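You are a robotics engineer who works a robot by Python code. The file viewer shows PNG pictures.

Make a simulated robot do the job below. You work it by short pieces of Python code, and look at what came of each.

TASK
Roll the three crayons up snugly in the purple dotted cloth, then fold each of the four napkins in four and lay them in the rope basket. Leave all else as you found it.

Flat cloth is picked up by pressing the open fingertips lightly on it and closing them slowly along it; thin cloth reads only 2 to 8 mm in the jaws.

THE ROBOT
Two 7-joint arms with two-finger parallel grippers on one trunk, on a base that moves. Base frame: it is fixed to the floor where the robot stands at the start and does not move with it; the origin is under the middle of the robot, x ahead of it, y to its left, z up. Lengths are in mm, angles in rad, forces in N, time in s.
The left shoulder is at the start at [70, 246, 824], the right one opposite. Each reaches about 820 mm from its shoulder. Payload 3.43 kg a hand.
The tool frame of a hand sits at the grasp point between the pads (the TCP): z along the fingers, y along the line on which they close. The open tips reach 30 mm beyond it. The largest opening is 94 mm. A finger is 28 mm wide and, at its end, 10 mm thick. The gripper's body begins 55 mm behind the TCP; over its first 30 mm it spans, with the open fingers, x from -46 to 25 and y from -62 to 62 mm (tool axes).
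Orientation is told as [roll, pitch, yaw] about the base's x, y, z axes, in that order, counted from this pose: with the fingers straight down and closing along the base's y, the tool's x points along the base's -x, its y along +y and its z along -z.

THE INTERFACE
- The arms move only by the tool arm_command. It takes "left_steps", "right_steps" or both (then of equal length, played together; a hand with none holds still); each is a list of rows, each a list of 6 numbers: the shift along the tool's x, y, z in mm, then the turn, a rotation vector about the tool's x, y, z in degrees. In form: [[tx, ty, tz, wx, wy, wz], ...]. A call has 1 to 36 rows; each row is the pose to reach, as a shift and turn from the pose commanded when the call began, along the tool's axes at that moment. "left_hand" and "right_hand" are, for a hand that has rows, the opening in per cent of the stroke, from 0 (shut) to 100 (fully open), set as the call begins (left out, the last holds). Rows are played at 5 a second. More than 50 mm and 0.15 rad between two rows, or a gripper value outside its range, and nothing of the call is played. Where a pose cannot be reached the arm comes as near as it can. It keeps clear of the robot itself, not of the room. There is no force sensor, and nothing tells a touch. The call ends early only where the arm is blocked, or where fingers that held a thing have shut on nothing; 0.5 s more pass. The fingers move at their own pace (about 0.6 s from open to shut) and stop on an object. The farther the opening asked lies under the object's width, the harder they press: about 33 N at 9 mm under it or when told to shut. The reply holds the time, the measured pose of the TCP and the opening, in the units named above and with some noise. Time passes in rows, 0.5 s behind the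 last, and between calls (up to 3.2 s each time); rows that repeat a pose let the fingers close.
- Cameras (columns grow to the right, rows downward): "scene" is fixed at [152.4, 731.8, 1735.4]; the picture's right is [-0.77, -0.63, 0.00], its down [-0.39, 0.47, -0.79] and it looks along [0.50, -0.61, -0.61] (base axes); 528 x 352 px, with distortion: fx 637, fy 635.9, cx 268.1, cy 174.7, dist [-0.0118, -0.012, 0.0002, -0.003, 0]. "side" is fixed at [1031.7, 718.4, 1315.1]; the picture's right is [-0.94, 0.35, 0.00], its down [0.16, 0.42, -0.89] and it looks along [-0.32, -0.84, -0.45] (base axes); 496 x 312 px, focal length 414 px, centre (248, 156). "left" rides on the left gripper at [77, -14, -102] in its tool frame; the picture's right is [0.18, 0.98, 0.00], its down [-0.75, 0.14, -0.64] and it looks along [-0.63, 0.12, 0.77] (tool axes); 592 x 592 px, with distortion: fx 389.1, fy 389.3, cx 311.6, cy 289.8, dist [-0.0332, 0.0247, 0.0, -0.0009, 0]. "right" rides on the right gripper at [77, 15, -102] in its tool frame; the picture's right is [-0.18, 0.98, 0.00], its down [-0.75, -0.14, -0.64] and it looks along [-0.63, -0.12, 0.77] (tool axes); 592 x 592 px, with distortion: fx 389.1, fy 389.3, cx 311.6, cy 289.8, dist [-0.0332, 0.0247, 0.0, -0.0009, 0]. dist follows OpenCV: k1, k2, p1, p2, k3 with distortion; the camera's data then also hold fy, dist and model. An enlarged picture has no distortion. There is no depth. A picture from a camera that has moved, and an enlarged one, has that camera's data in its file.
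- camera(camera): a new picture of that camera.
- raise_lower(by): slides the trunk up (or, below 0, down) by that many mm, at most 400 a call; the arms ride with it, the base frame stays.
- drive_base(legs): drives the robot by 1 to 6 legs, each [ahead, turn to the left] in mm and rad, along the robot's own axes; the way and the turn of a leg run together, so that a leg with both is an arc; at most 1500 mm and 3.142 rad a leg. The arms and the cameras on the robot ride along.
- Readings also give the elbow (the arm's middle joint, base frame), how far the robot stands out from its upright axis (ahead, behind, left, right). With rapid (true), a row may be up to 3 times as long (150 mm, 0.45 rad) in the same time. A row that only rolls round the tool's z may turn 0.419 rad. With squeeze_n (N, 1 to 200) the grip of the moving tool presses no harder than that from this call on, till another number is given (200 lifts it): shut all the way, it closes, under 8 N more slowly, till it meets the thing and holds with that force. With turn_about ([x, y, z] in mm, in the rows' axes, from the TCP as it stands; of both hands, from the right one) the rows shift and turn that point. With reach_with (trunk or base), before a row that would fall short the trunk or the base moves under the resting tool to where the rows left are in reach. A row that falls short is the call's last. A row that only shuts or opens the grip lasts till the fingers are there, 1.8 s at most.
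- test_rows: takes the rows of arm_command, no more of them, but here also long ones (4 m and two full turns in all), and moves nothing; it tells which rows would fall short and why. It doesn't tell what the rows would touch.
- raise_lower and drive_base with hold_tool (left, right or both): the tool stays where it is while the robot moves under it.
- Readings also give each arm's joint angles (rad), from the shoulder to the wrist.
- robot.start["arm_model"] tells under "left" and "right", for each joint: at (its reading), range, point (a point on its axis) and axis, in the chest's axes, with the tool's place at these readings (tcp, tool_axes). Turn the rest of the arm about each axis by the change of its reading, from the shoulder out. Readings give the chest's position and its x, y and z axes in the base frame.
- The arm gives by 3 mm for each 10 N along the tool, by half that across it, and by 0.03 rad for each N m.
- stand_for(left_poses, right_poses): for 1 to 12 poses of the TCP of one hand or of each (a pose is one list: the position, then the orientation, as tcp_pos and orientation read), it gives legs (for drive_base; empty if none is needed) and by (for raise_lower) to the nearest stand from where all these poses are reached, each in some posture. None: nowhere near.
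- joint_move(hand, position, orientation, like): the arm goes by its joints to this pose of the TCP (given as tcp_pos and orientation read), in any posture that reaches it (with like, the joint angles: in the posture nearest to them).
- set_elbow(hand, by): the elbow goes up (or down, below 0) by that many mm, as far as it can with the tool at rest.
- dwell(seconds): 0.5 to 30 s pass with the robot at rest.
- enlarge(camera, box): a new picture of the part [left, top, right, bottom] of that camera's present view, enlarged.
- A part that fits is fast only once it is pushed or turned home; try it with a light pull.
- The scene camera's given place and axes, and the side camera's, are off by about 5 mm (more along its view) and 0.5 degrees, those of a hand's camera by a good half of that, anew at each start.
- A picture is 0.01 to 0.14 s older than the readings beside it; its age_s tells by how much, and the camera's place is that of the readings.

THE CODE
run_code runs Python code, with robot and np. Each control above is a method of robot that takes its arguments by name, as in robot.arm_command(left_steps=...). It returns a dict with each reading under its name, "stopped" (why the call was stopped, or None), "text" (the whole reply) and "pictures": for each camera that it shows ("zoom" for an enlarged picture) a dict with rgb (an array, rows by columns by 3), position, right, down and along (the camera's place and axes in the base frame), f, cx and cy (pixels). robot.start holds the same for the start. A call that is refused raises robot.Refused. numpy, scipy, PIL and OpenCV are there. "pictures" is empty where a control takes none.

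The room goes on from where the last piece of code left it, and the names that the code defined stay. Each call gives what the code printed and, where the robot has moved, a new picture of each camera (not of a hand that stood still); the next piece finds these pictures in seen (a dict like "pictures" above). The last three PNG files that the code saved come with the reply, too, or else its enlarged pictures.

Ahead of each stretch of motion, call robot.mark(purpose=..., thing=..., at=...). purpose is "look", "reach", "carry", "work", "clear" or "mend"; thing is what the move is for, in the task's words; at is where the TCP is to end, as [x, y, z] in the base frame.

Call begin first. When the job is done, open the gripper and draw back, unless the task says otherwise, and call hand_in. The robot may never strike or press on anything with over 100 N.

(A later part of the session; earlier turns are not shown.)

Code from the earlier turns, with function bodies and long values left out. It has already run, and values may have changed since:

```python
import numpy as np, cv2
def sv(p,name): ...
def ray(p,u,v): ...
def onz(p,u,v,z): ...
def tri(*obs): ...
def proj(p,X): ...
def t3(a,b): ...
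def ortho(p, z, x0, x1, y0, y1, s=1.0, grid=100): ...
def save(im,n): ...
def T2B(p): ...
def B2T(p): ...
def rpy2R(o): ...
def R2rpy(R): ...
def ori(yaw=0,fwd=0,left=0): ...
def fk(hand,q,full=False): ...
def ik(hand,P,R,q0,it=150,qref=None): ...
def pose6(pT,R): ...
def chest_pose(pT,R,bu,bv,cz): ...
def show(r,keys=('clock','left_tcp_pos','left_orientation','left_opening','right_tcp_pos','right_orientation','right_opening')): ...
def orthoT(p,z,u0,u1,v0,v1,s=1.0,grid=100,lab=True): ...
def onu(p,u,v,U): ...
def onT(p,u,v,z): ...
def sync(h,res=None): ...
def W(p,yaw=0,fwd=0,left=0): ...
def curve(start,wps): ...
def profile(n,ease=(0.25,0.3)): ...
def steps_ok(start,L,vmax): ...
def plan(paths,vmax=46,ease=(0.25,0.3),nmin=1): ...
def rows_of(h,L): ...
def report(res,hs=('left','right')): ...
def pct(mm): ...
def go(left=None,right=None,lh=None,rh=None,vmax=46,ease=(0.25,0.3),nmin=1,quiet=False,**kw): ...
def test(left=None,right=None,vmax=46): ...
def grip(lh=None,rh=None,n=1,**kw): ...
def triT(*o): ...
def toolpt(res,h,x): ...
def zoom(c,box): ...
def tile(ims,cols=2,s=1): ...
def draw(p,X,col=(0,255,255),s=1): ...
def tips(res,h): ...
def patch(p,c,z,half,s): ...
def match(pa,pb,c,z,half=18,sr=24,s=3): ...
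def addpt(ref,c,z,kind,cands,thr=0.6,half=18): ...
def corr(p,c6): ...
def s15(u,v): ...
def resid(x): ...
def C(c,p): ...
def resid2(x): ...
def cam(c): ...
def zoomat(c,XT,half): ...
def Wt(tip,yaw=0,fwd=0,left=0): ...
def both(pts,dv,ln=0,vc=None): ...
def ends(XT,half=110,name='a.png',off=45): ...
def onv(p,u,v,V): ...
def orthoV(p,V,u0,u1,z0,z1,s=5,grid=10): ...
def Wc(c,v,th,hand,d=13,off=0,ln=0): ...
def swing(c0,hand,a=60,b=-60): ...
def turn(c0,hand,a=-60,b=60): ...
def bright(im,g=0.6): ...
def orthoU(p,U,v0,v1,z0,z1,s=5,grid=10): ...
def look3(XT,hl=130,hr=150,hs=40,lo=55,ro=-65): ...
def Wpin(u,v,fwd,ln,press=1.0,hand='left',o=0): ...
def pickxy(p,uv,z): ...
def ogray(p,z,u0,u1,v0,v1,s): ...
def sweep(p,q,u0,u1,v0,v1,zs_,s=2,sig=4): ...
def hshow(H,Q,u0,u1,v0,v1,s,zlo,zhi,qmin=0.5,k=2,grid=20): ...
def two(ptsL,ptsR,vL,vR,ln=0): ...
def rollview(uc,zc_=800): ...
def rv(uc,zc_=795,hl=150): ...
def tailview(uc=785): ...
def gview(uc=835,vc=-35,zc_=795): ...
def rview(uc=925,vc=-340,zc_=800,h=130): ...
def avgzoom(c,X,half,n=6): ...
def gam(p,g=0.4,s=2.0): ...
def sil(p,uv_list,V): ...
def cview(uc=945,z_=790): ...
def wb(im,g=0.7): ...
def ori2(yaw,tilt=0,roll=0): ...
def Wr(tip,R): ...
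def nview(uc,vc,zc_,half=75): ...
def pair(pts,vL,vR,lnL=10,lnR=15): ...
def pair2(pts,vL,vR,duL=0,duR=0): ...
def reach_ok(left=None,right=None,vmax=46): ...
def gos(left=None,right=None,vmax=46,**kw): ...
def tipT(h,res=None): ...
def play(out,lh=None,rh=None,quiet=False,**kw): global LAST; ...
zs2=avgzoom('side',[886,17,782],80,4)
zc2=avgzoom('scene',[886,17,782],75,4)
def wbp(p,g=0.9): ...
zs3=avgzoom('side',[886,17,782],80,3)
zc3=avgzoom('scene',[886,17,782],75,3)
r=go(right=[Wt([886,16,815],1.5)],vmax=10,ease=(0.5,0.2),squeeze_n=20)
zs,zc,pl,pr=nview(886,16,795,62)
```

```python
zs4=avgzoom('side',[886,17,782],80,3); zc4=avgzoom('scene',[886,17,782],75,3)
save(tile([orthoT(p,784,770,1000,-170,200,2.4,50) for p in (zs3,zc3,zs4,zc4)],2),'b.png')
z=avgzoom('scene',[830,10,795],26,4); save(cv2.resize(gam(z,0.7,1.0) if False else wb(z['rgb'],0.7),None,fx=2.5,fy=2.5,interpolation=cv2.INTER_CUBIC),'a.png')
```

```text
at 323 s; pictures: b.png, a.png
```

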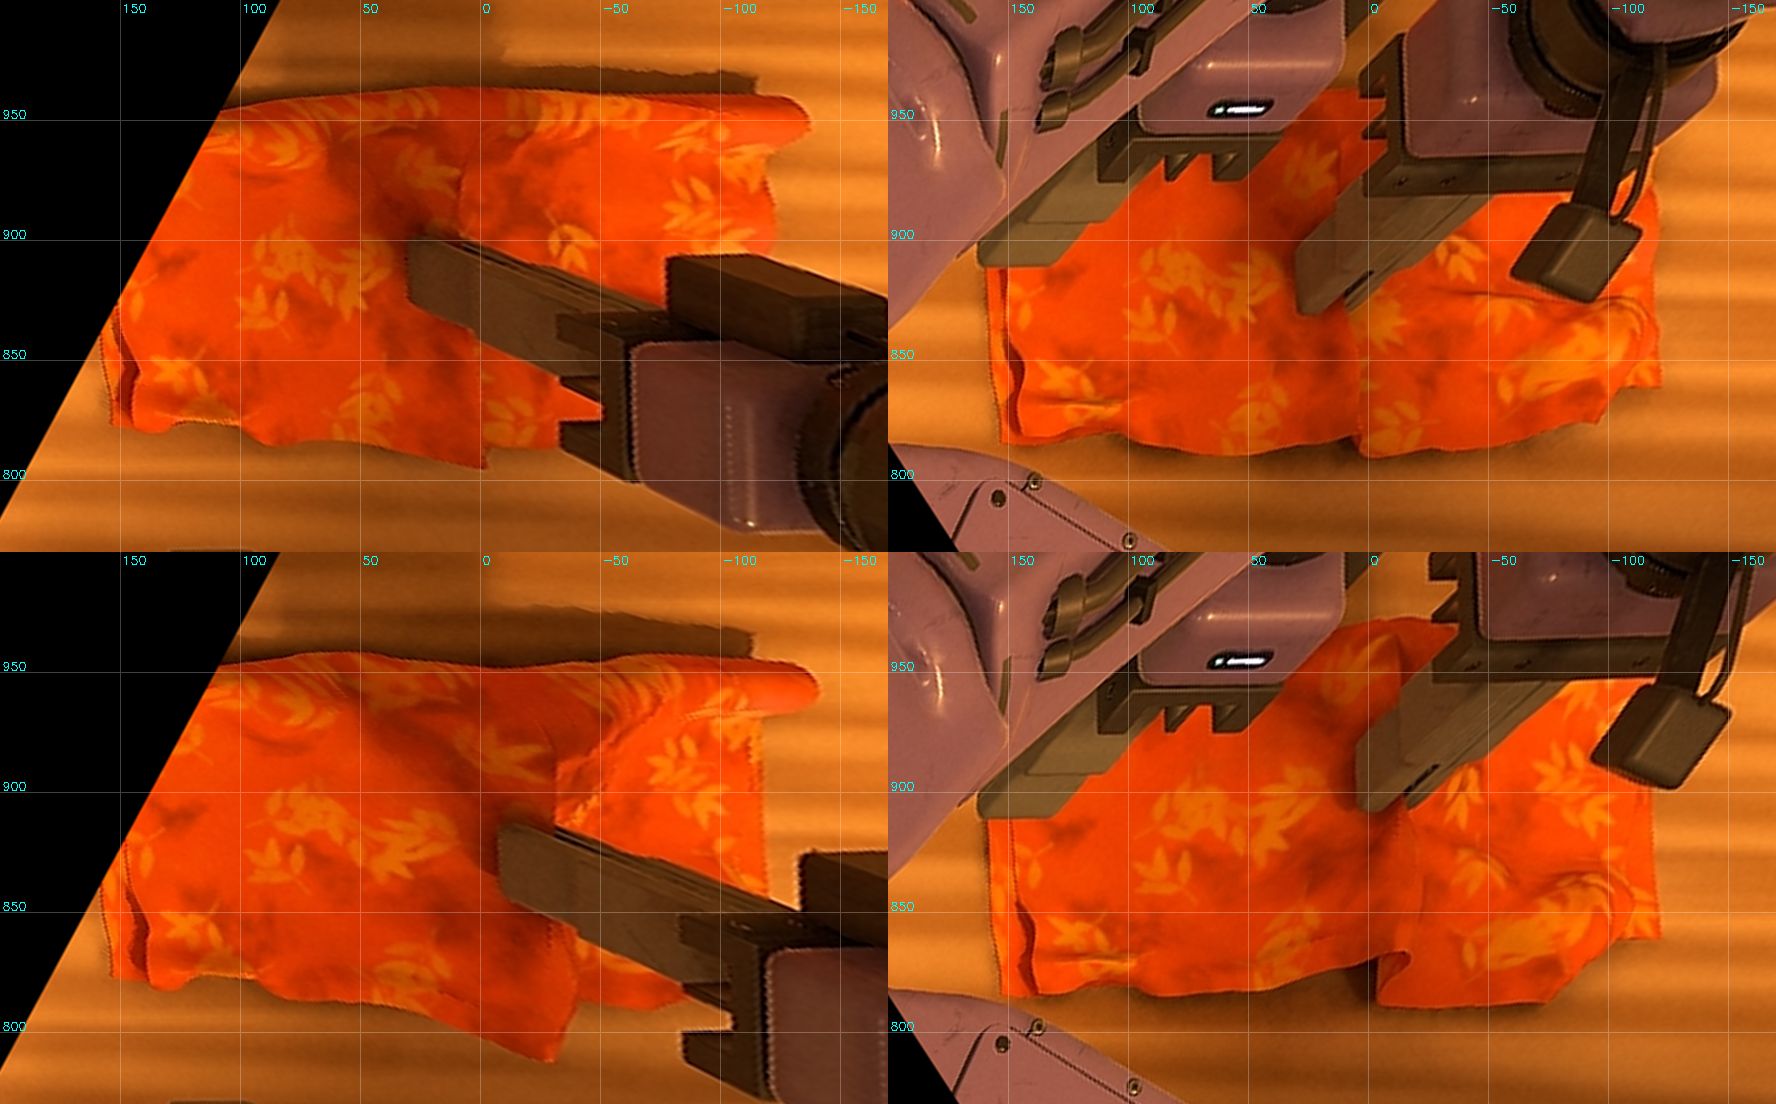

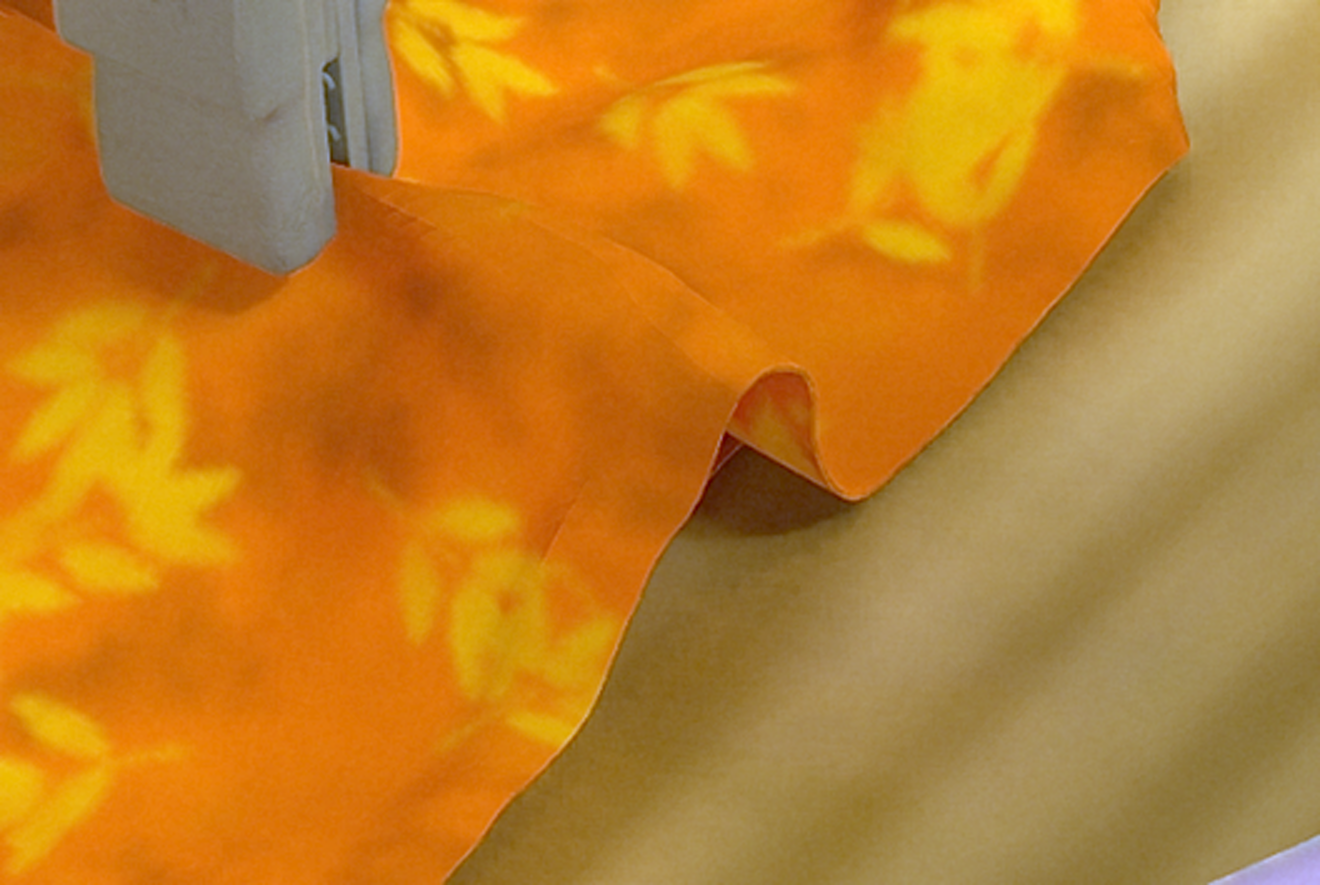

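```python
robot.mark(purpose='mend',thing='orange napkin',at=list(map(float,Wt([886,16,779],1.5)[0])))
r=go(right=[Wt([886,16,781],1.5)],vmax=14,ease=(0.3,0.4))
r=go(right=[Wt([886,16,781],1.5),Wt([886,16,781.01],1.5)],rh=62,nmin=3) if False else grip(rh=62,n=2)
zs4=avgzoom('side',[886,17,782],80,3); zc4=avgzoom('scene',[886,17,782],75,3)
save(tile([orthoT(p,784,770,1000,-170,200,2.4,50) for p in (zs4,zc4)],2),'b.png')
zs,zc,pl,pr=nview(886,16,790,62)
```

```text
right T [886.   16.1 811.4] err [0.  0.1 0.4] rot [ 0.1 -0.1  0.2] open 1.9 q [ 1.6   0.06  1.28  1.4  -1.04 -1.53  1.75] elb [ 779. -290. 1091.]
t 323.8 chest z 1091.7
right T [886.5  15.7 811.6] err [ 0.5 -0.3  0.6] rot [ 0.1 -0.1 -0.4] open 62.3 q [ 1.6   0.06  1.28  1.4  -1.04 -1.53  1.75] elb [ 779. -290. 1092.]
t 324.8 chest z 1091.7
at 325 s; pictures: scene, right, side, b.png, a.png
```

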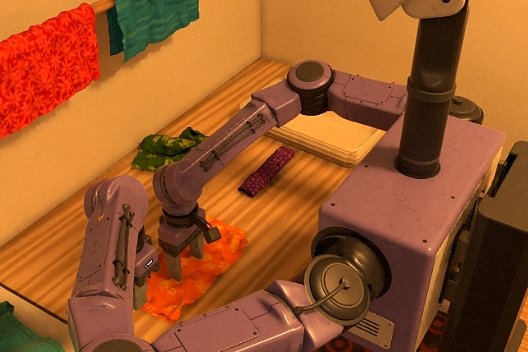

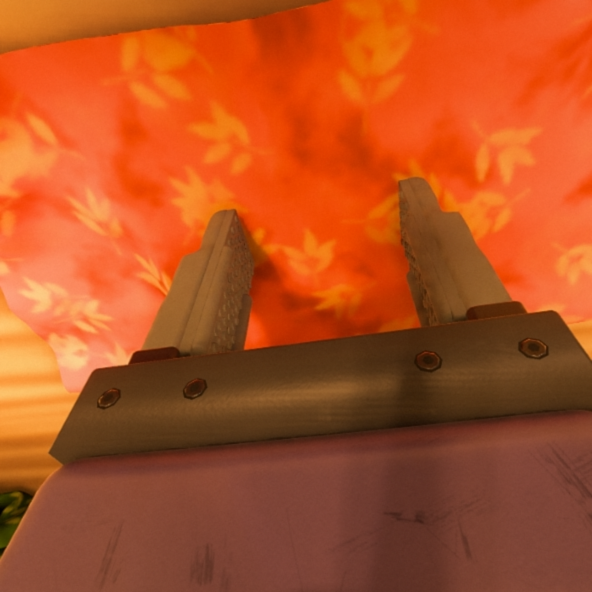

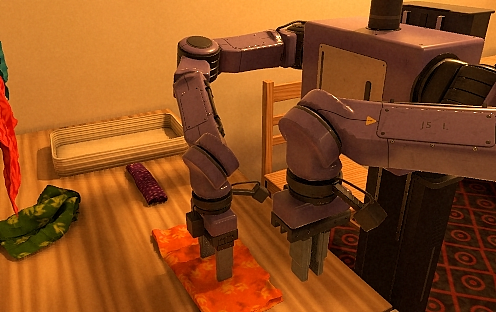

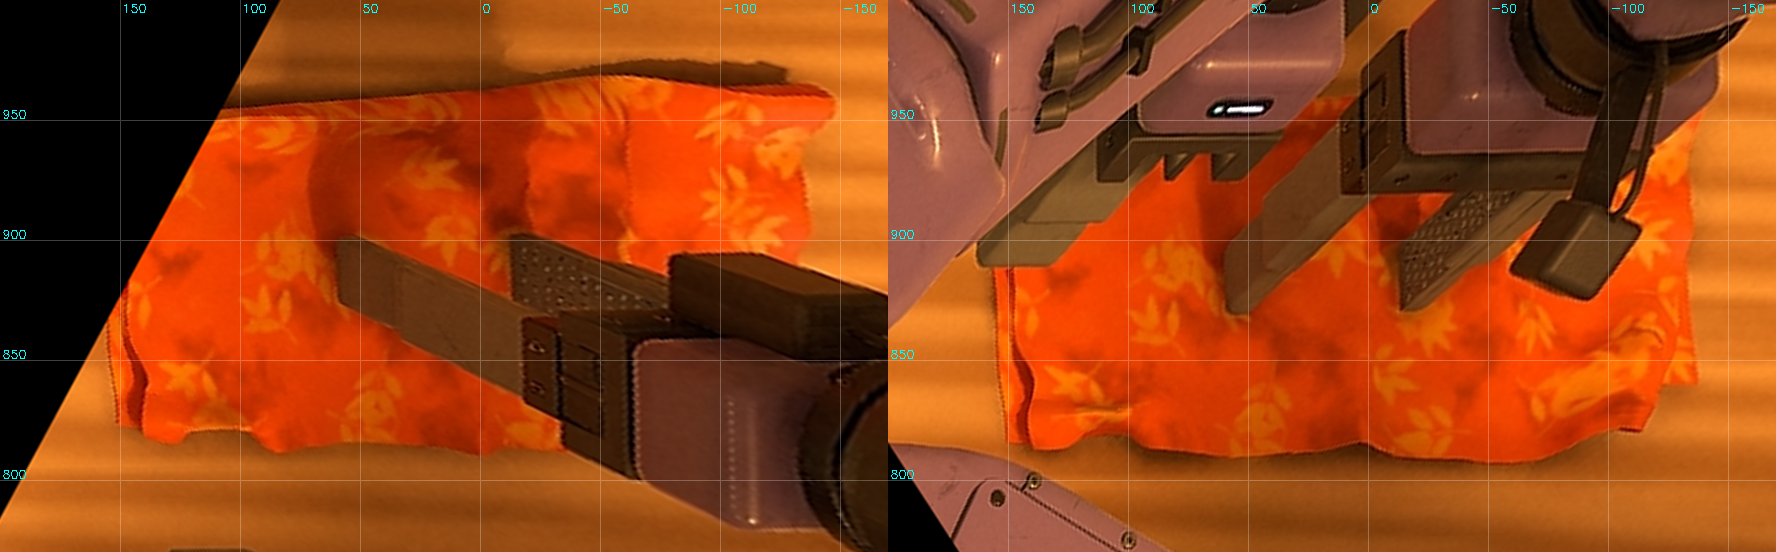

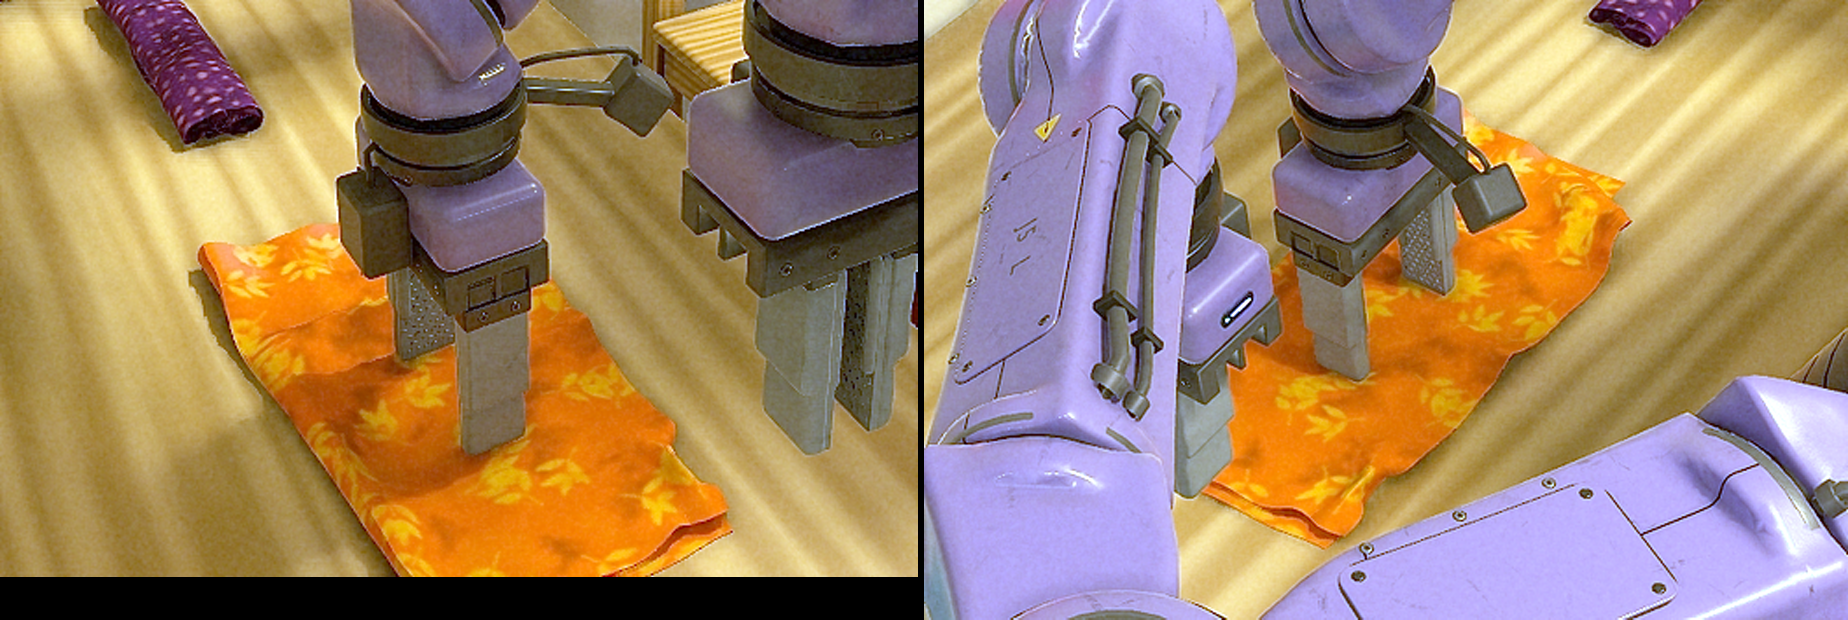

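```python
r=go(right=[Wt([885,14,788],1.5),Wt([884,9,788],1.5),Wt([884,9,778.4],1.5)],vmax=8,ease=(0.3,0.3))
r=grip(rh=0,squeeze_n=7)
print(tipT('right'))
zs5=avgzoom('side',[886,17,782],80,3); zc5=avgzoom('scene',[886,17,782],75,3)
save(tile([orthoT(p,784,770,1000,-170,200,2.4,50) for p in (zs5,zc5)],2),'b.png')
zs,zc,pl,pr=nview(886,10,790,55)
```

```text
right T [883.4   9.6 811.2] err [-0.6  0.6  2.8] rot [ 0.1 -0.3 -0.2] open 61.9 q [ 1.61  0.08  1.27  1.43 -1.05 -1.52  1.76] elb [ 779. -296. 1094.]
t 325.5 chest z 1091.8
right T [884.    8.7 811.2] err [ 0.  -0.3  2.8] rot [0.  0.  0.2] open 12.2 q [ 1.61  0.08  1.26  1.43 -1.04 -1.52  1.74] elb [ 779. -296. 1095.]
t 329.4 chest z 1091.7
[884.    8.7 781.2]
at 329 s; pictures: scene, right, side, b.png, a.png
```

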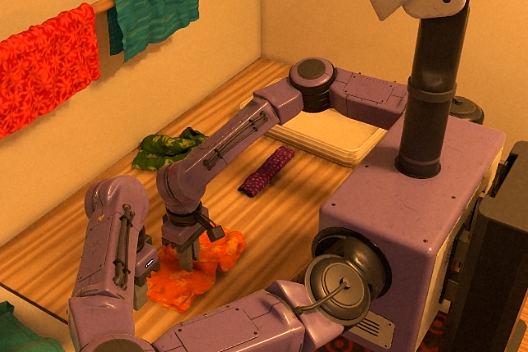

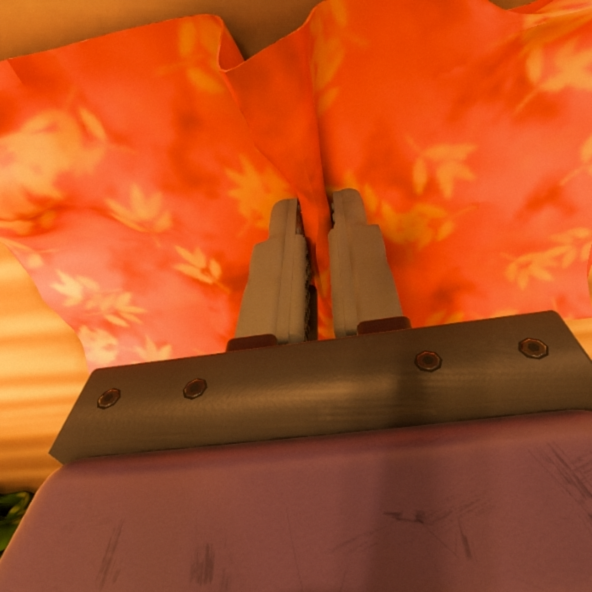

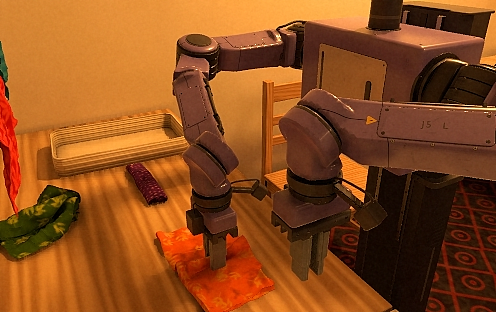

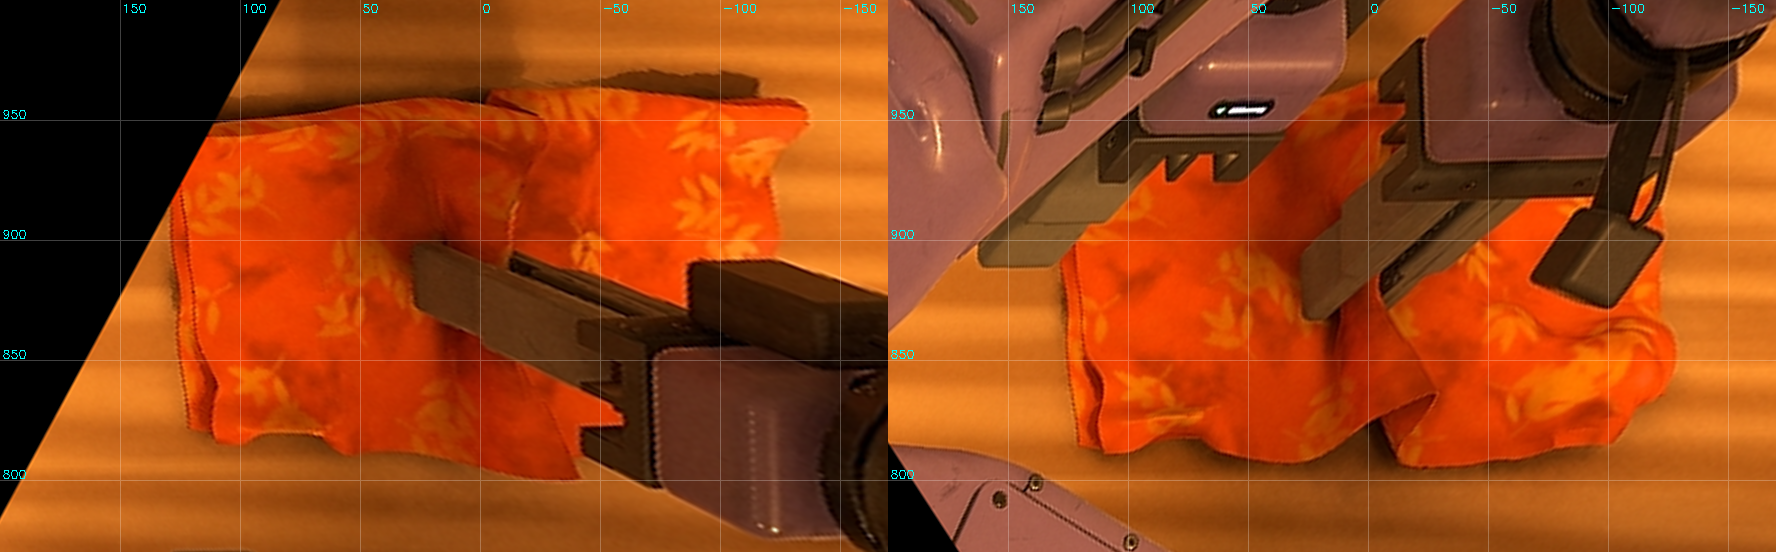

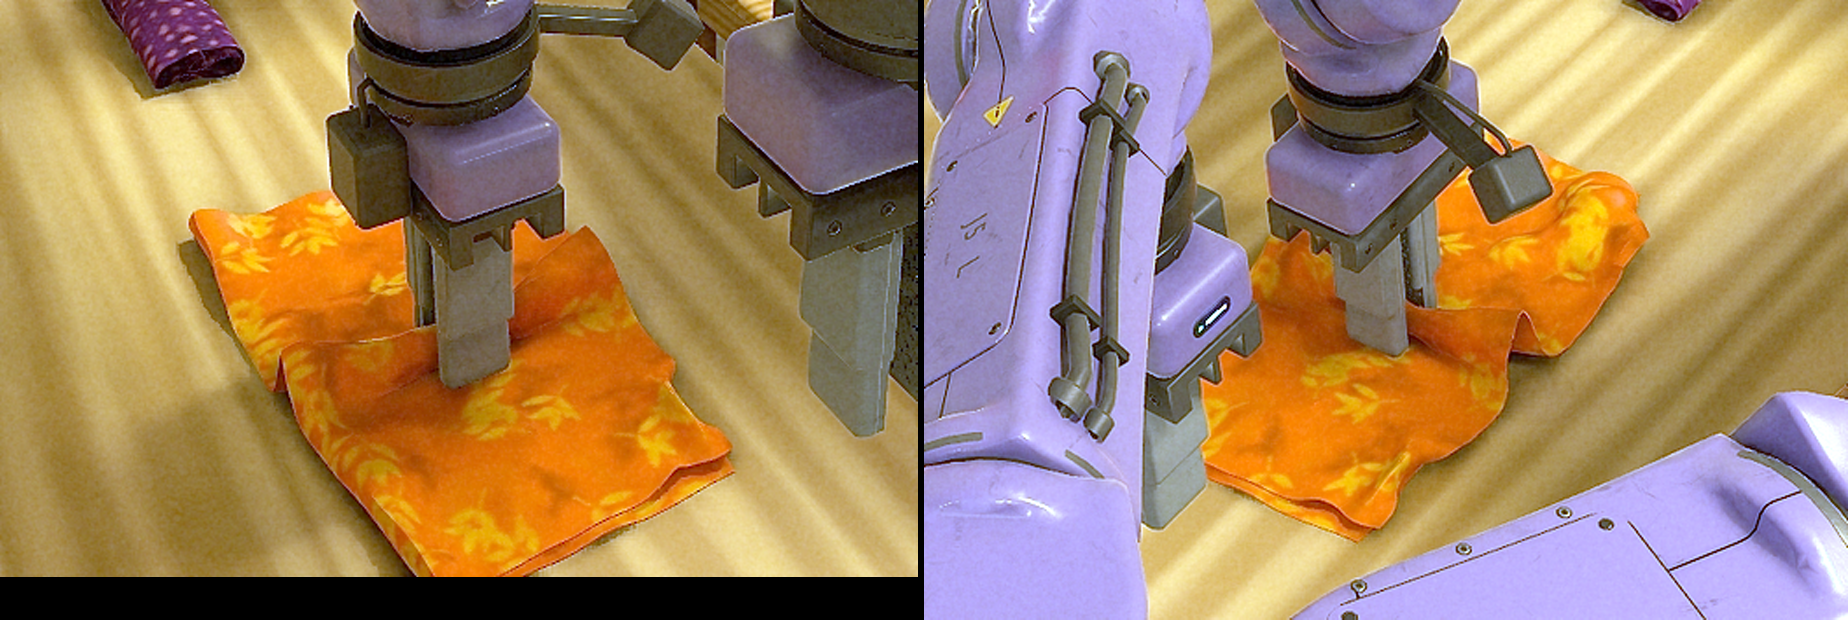

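```python
robot.mark(purpose='work',thing='orange napkin',at=list(map(float,Wt([884,9,860],1.5)[0])))
r=grip(rh=0,squeeze_n=20)
if r['right_opening']>2.6 if 'right_opening' in r else True:
    r=go(right=[Wt([884,9,860],1.5)],vmax=20,ease=(0.5,0.2))
zs,zc,pl,pr=nview(886,10,815,62)
```

```text
right T [884.2   8.4 811.3] err [ 0.2 -0.6  2.9] rot [0.2 0.  0.2] open 10.3 q [ 1.61  0.08  1.27  1.43 -1.04 -1.52  1.74] elb [ 779. -296. 1095.]
t 329.8 chest z 1091.7
right T [883.8   9.  889.8] err [-0.2 -0.  -0.2] rot [ 0.3 -0.1  0. ] open 2.7 q [ 1.75  0.11  1.34  1.48 -0.87 -1.65  1.79] elb [ 776. -305. 1137.]
t 331.4 chest z 1090.9
at 332 s; pictures: scene, right, side, a.png
```

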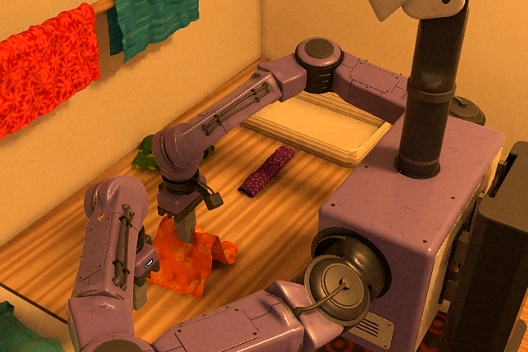

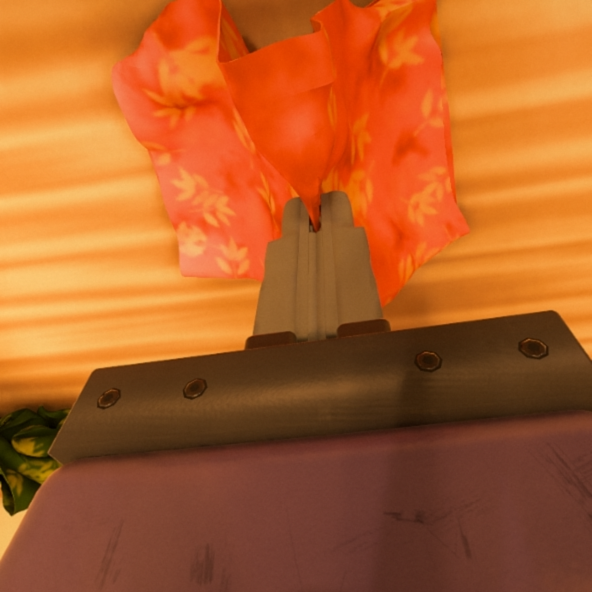

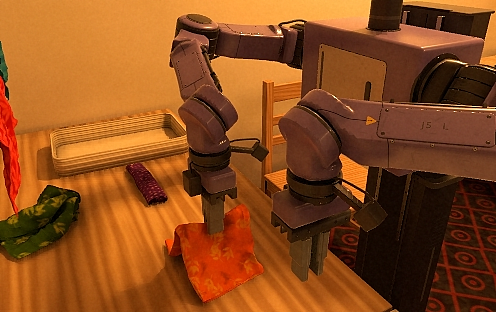

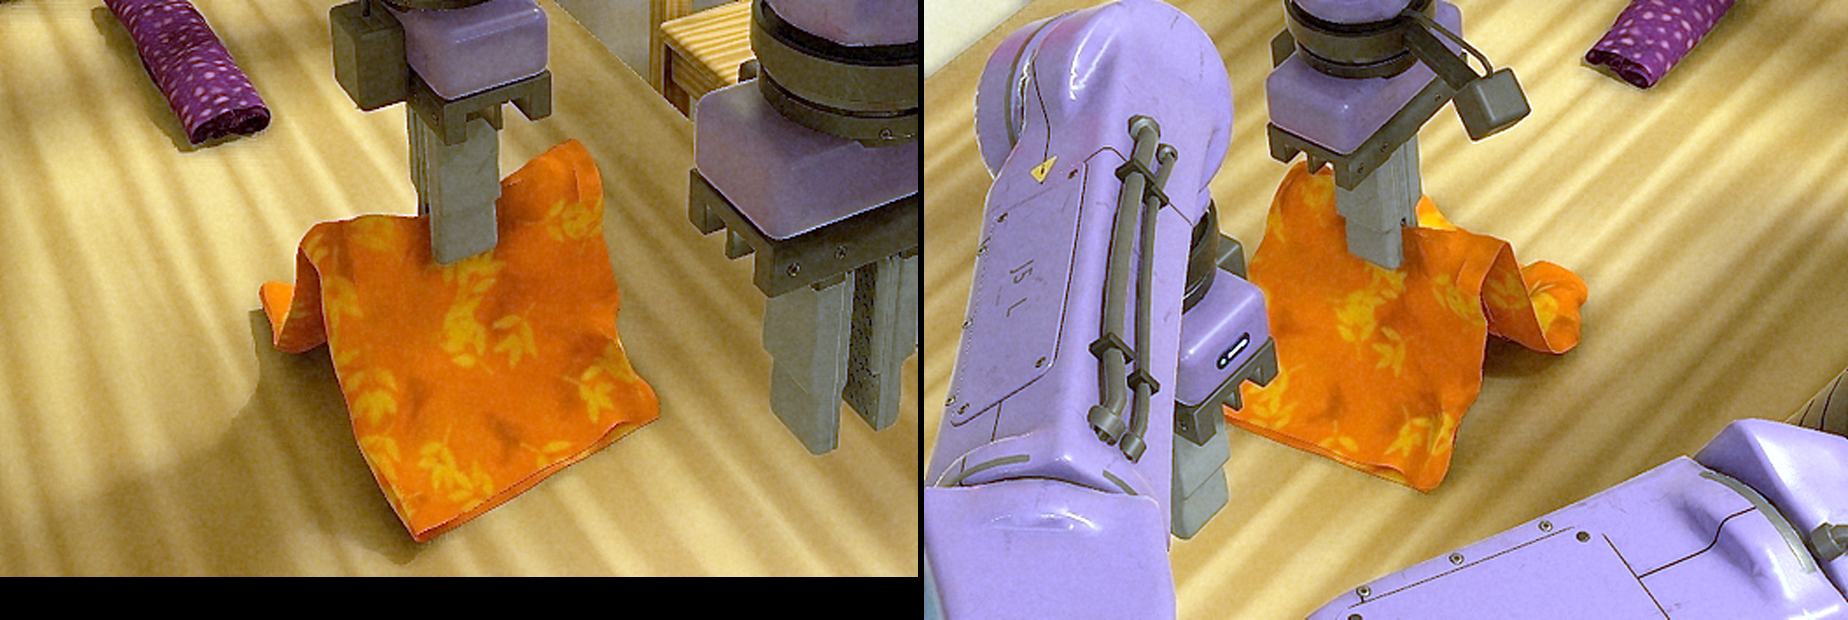

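```python
path=[Wt([886,5,930],3),Wt([900,-60,990],18,-2),Wt([950,-280,1015],55,-8),Wt([1020,-510,1012],82,-18),Wt([1050,-583,1000],88,-24)]
for p_ in ([1135,-585,960],[1110,-585,950],[1085,-585,930]):
    for f in (-30,-40):
        print(p_,f,end=' '); test(right=path+[Wt(p_,88,f)])
```

```text
[1135, -585, 960] -30 25 rows: every row is in reach
[1135, -585, 960] -40 25 rows: every row is in reach
[1110, -585, 950] -30 23 rows: every row is in reach
[1110, -585, 950] -40 25 rows: every row is in reach
[1085, -585, 930] -30 23 rows: every row is in reach
[1085, -585, 930] -40 25 rows: every row is in reach
at 332 s; pictures: scene, side
```

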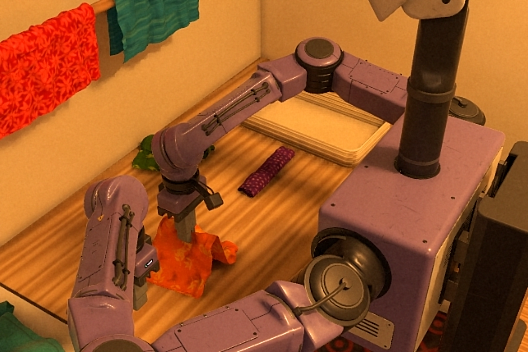

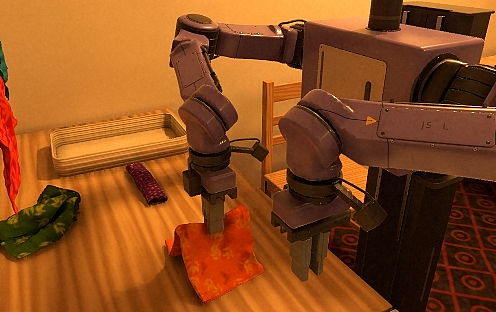

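```python
path=[Wt([886,5,930],3),Wt([900,-60,990],18,-2),Wt([950,-280,1015],55,-8),Wt([1030,-510,1012],82,-18),Wt([1080,-585,1000],88,-25)]
robot.mark(purpose='carry',thing='orange napkin',at=list(map(float,path[-1][0])))
r=go(right=path,vmax=40,ease=(0.2,0.35))
zs,zc,pl,pr=nview(1060,-585,900,48)
save(pr['rgb'],'b.png')
```

```text
right T [1066.8 -586.3 1025.6] err [-0.5 -1.3 -1.6] rot [ 0.1  0.3 -0.2] open 2.7 q [ 1.53  0.97  2.04  0.93 -1.26 -1.78 -1.08] elb [ 673. -526. 1097.]
t 337.6 chest z 1090.5
at 338 s; pictures: scene, right, side, a.png, b.png
```

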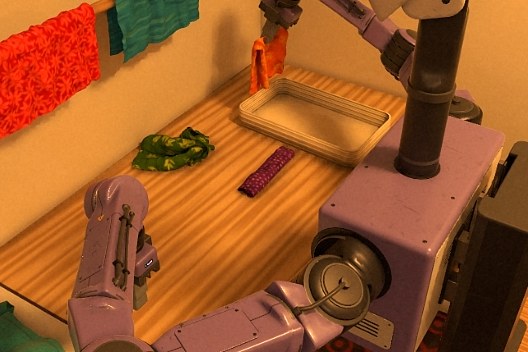

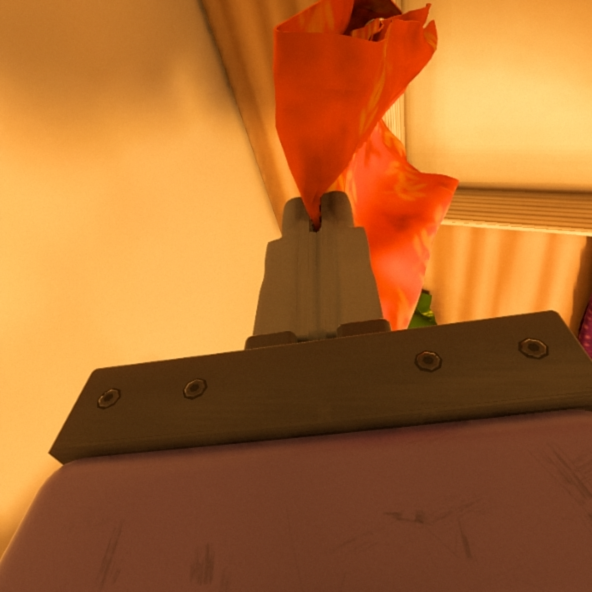

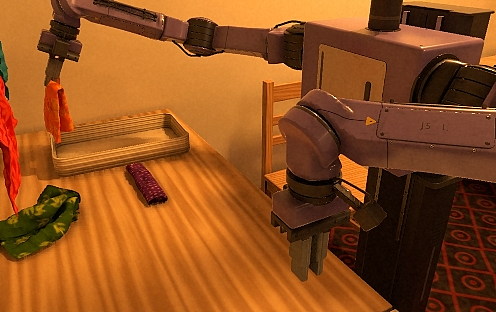

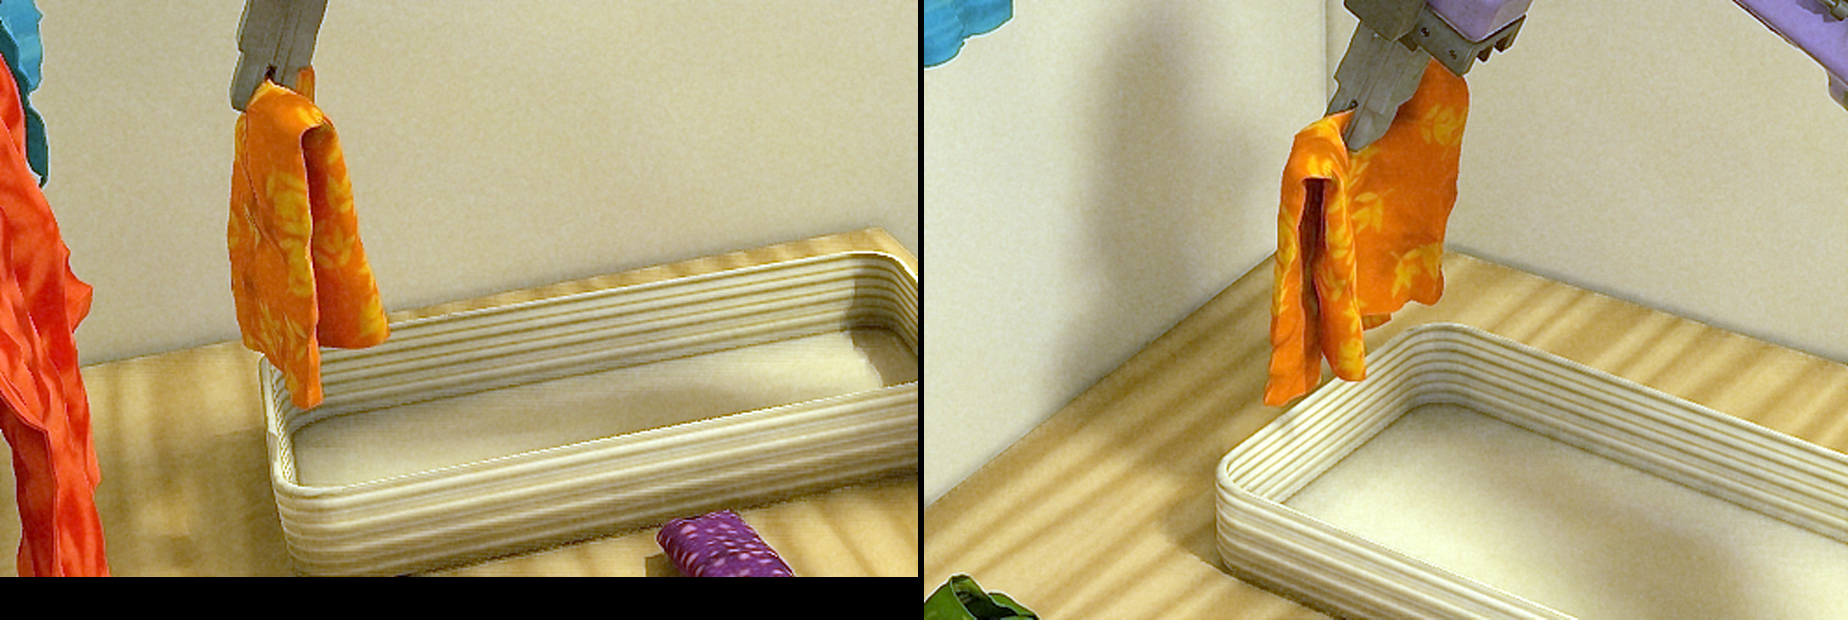

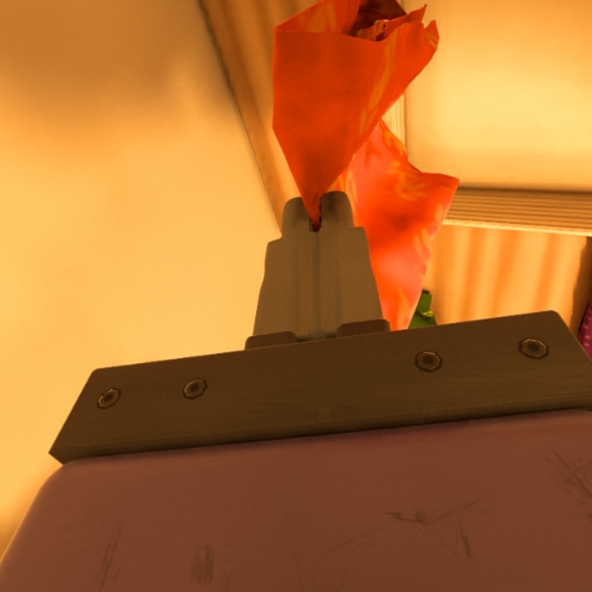

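```python
def TT(s,c): return triT((zs,s[0]/1.85,s[1]/1.85),(zc,(c[0]-924)/1.75,c[1]/1.75))
print('far-left',TT((320,405),(1266,404)))
print('near-left',TT((388,338),(1365,379)))
print('top-left',TT((312,128),(1318,179)))
print('rim FL',TT((281,484),(1222,466)))
print('floor FR',TT((300,426),(1425,404)))
print('rim FR',TT((275,350),(1445,325)))
print(onT(zc,(1442-924)/1.75,303/1.75,880), onT(zc,(1390-924)/1.75,322/1.75,870))
print('tip',TT((240,111),(1362,150)),tipT('right'))
save(tile([orthoT(wbp(zc),z,960,1160,-740,-430,2.5,50) for z in (786,836)],2),'a.png')
```

```text
far-left (array([1084. , -508.6,  870.8]), [1.8, 1.8])
near-left (array([1044.2, -541.4,  884.8]), [0.2, 0.2])
top-left (array([1060.1, -521.4, 1002.9]), [0.6, 0.6])
rim FL (array([1107.9, -501.1,  833. ]), [1.6, 1.6])
floor FR (array([1089.8, -676.8,  789.6]), [0.7, 0.7])
rim FR (array([1093.2, -702.5,  827.8]), [0.7, 0.7])
[1057.9 -640.1  880. ] [1079.8 -622.1  870. ]
tip (array([1084.1, -596.6,  989. ]), [7.3, 7.3]) [1079.4 -586.3  998.3]
at 338 s; pictures: a.png
```

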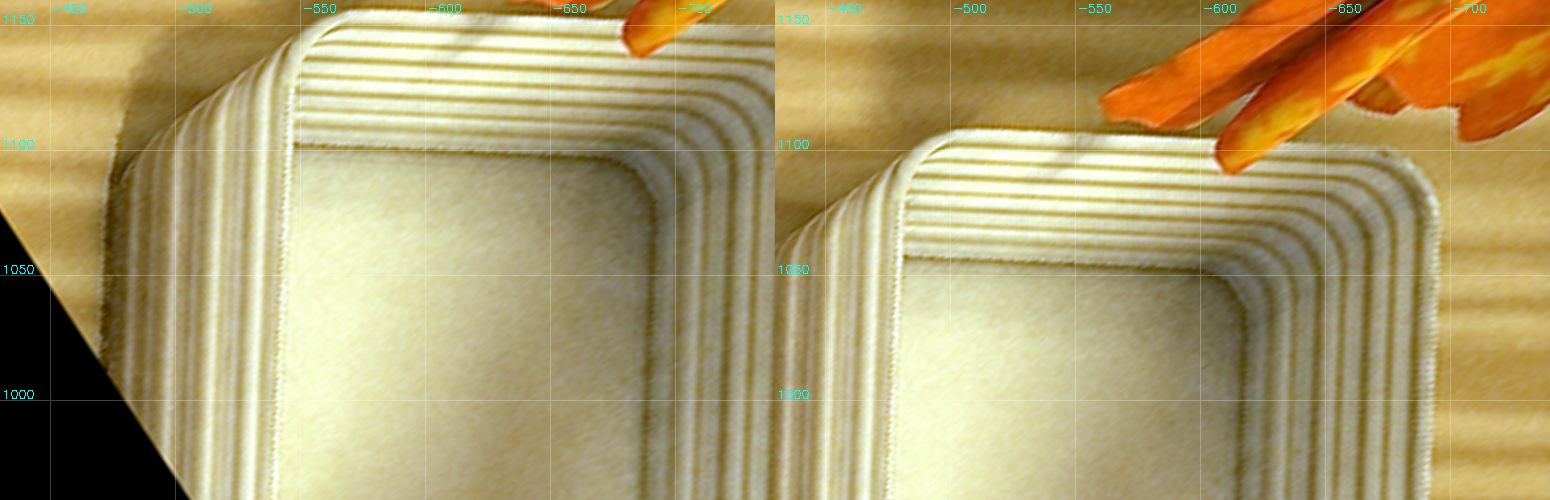

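```python
V=-586
path=[Wt([1130,V,988],88,-34),Wt([1152,V,960],88,-39),Wt([1145,V,932],88,-40),Wt([1105,V,905],88,-40),Wt([1055,V,876],88,-41),Wt([1008,V,843],88,-43),Wt([978,V,816],88,-45),Wt([964,V,804],88,-45)]
robot.mark(purpose='carry',thing='orange napkin',at=list(map(float,path[-1][0])))
r=gos(right=path,vmax=20,ease=(0.15,0.25))
zs,zc,pl,pr=nview(1000,-585,810,42)
save(pr['rgb'],'b.png')
```

```text
25 rows: every row is in reach
right T [ 942.2 -586.3  824. ] err [-0.6 -0.3 -1.2] rot [ 0.4  0.1 -0.1] open 2.7 q [ 0.95  1.64  1.78  1.74 -1.69 -0.45 -1.15] elb [ 499. -592. 1091.]
t 343.7 chest z 1091.3
at 344 s; pictures: scene, right, side, a.png, b.png
```

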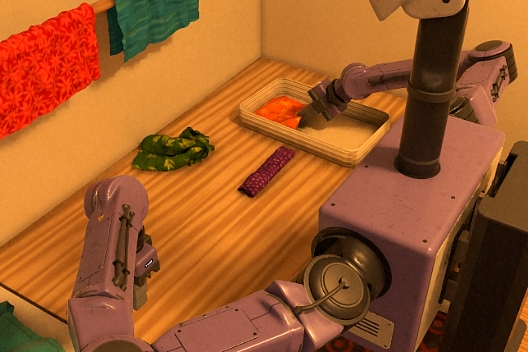

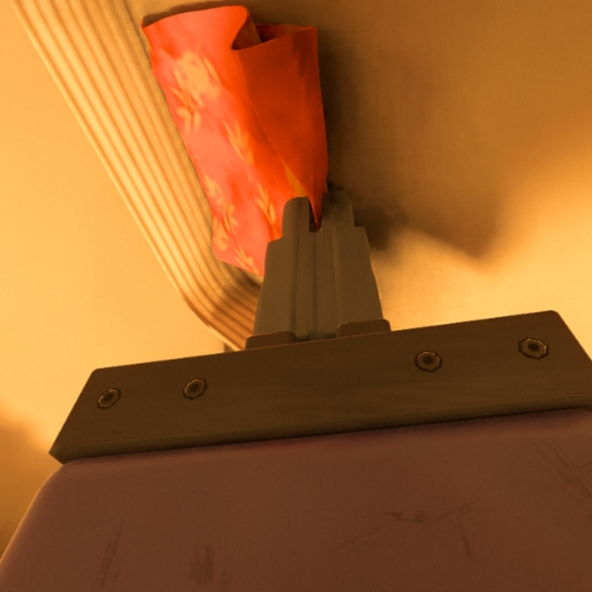

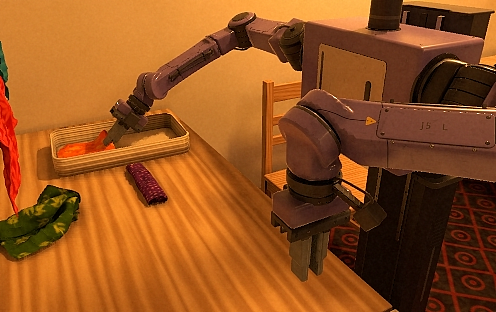

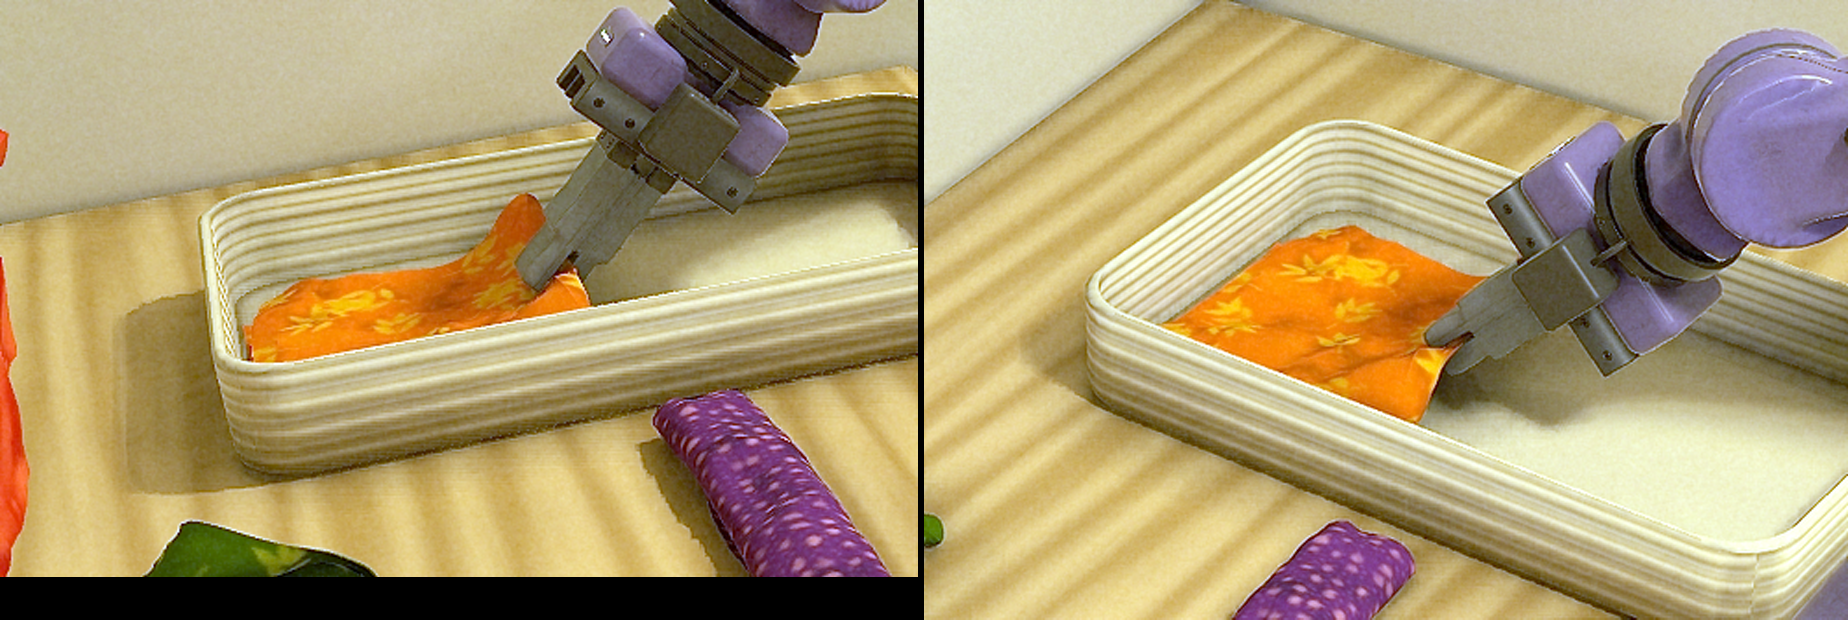

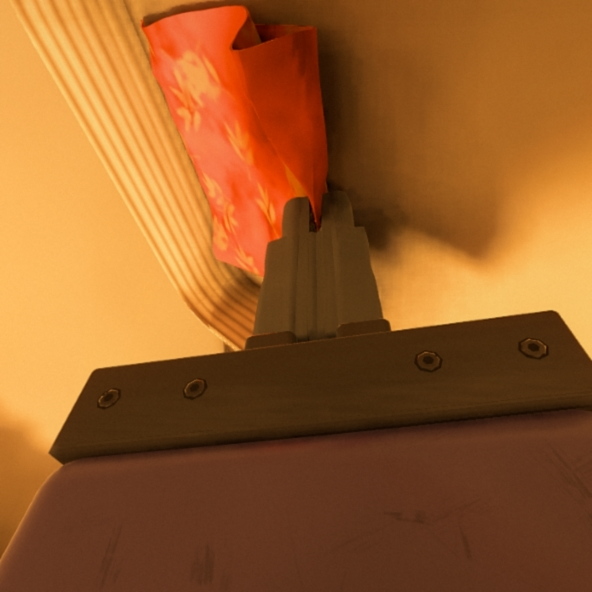

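```python
path=[Wt([948,V,805],88,-45),Wt([925,V,818],88,-45),Wt([905,-560,880],88,-45),Wt([905,-500,950],88,-50)]
robot.mark(purpose='clear',thing='orange napkin',at=list(map(float,path[-1][0])))
r=grip(rh=14,quiet=True)
r=gos(right=path,vmax=40,ease=(0.4,0.25))
zs,zc,pl,pr=nview(1010,-585,800,30)
z1=avgzoom('scene',[1150,-100,1150],120,3); z2=avgzoom('side',[1150,-100,1130],120,3)
save(tile([cv2.resize(wb(z2['rgb'],0.8),None,fx=1.85,fy=1.85,interpolation=cv2.INTER_CUBIC),cv2.resize(wb(z1['rgb'],0.8),None,fx=1.75,fy=1.75,interpolation=cv2.INTER_CUBIC)],2),'b.png')
```

```text
7 rows: every row is in reach
right T [ 881.4 -501.   968.1] err [-0.6 -1.  -1.2] rot [-0.  -0.  -0.1] open 13.7 q [ 0.96  2.    2.06  2.28 -1.74 -0.65 -0.75] elb [ 416. -575. 1159.]
t 346.4 chest z 1091.3
at 346 s; pictures: scene, right, side, a.png, b.png
```

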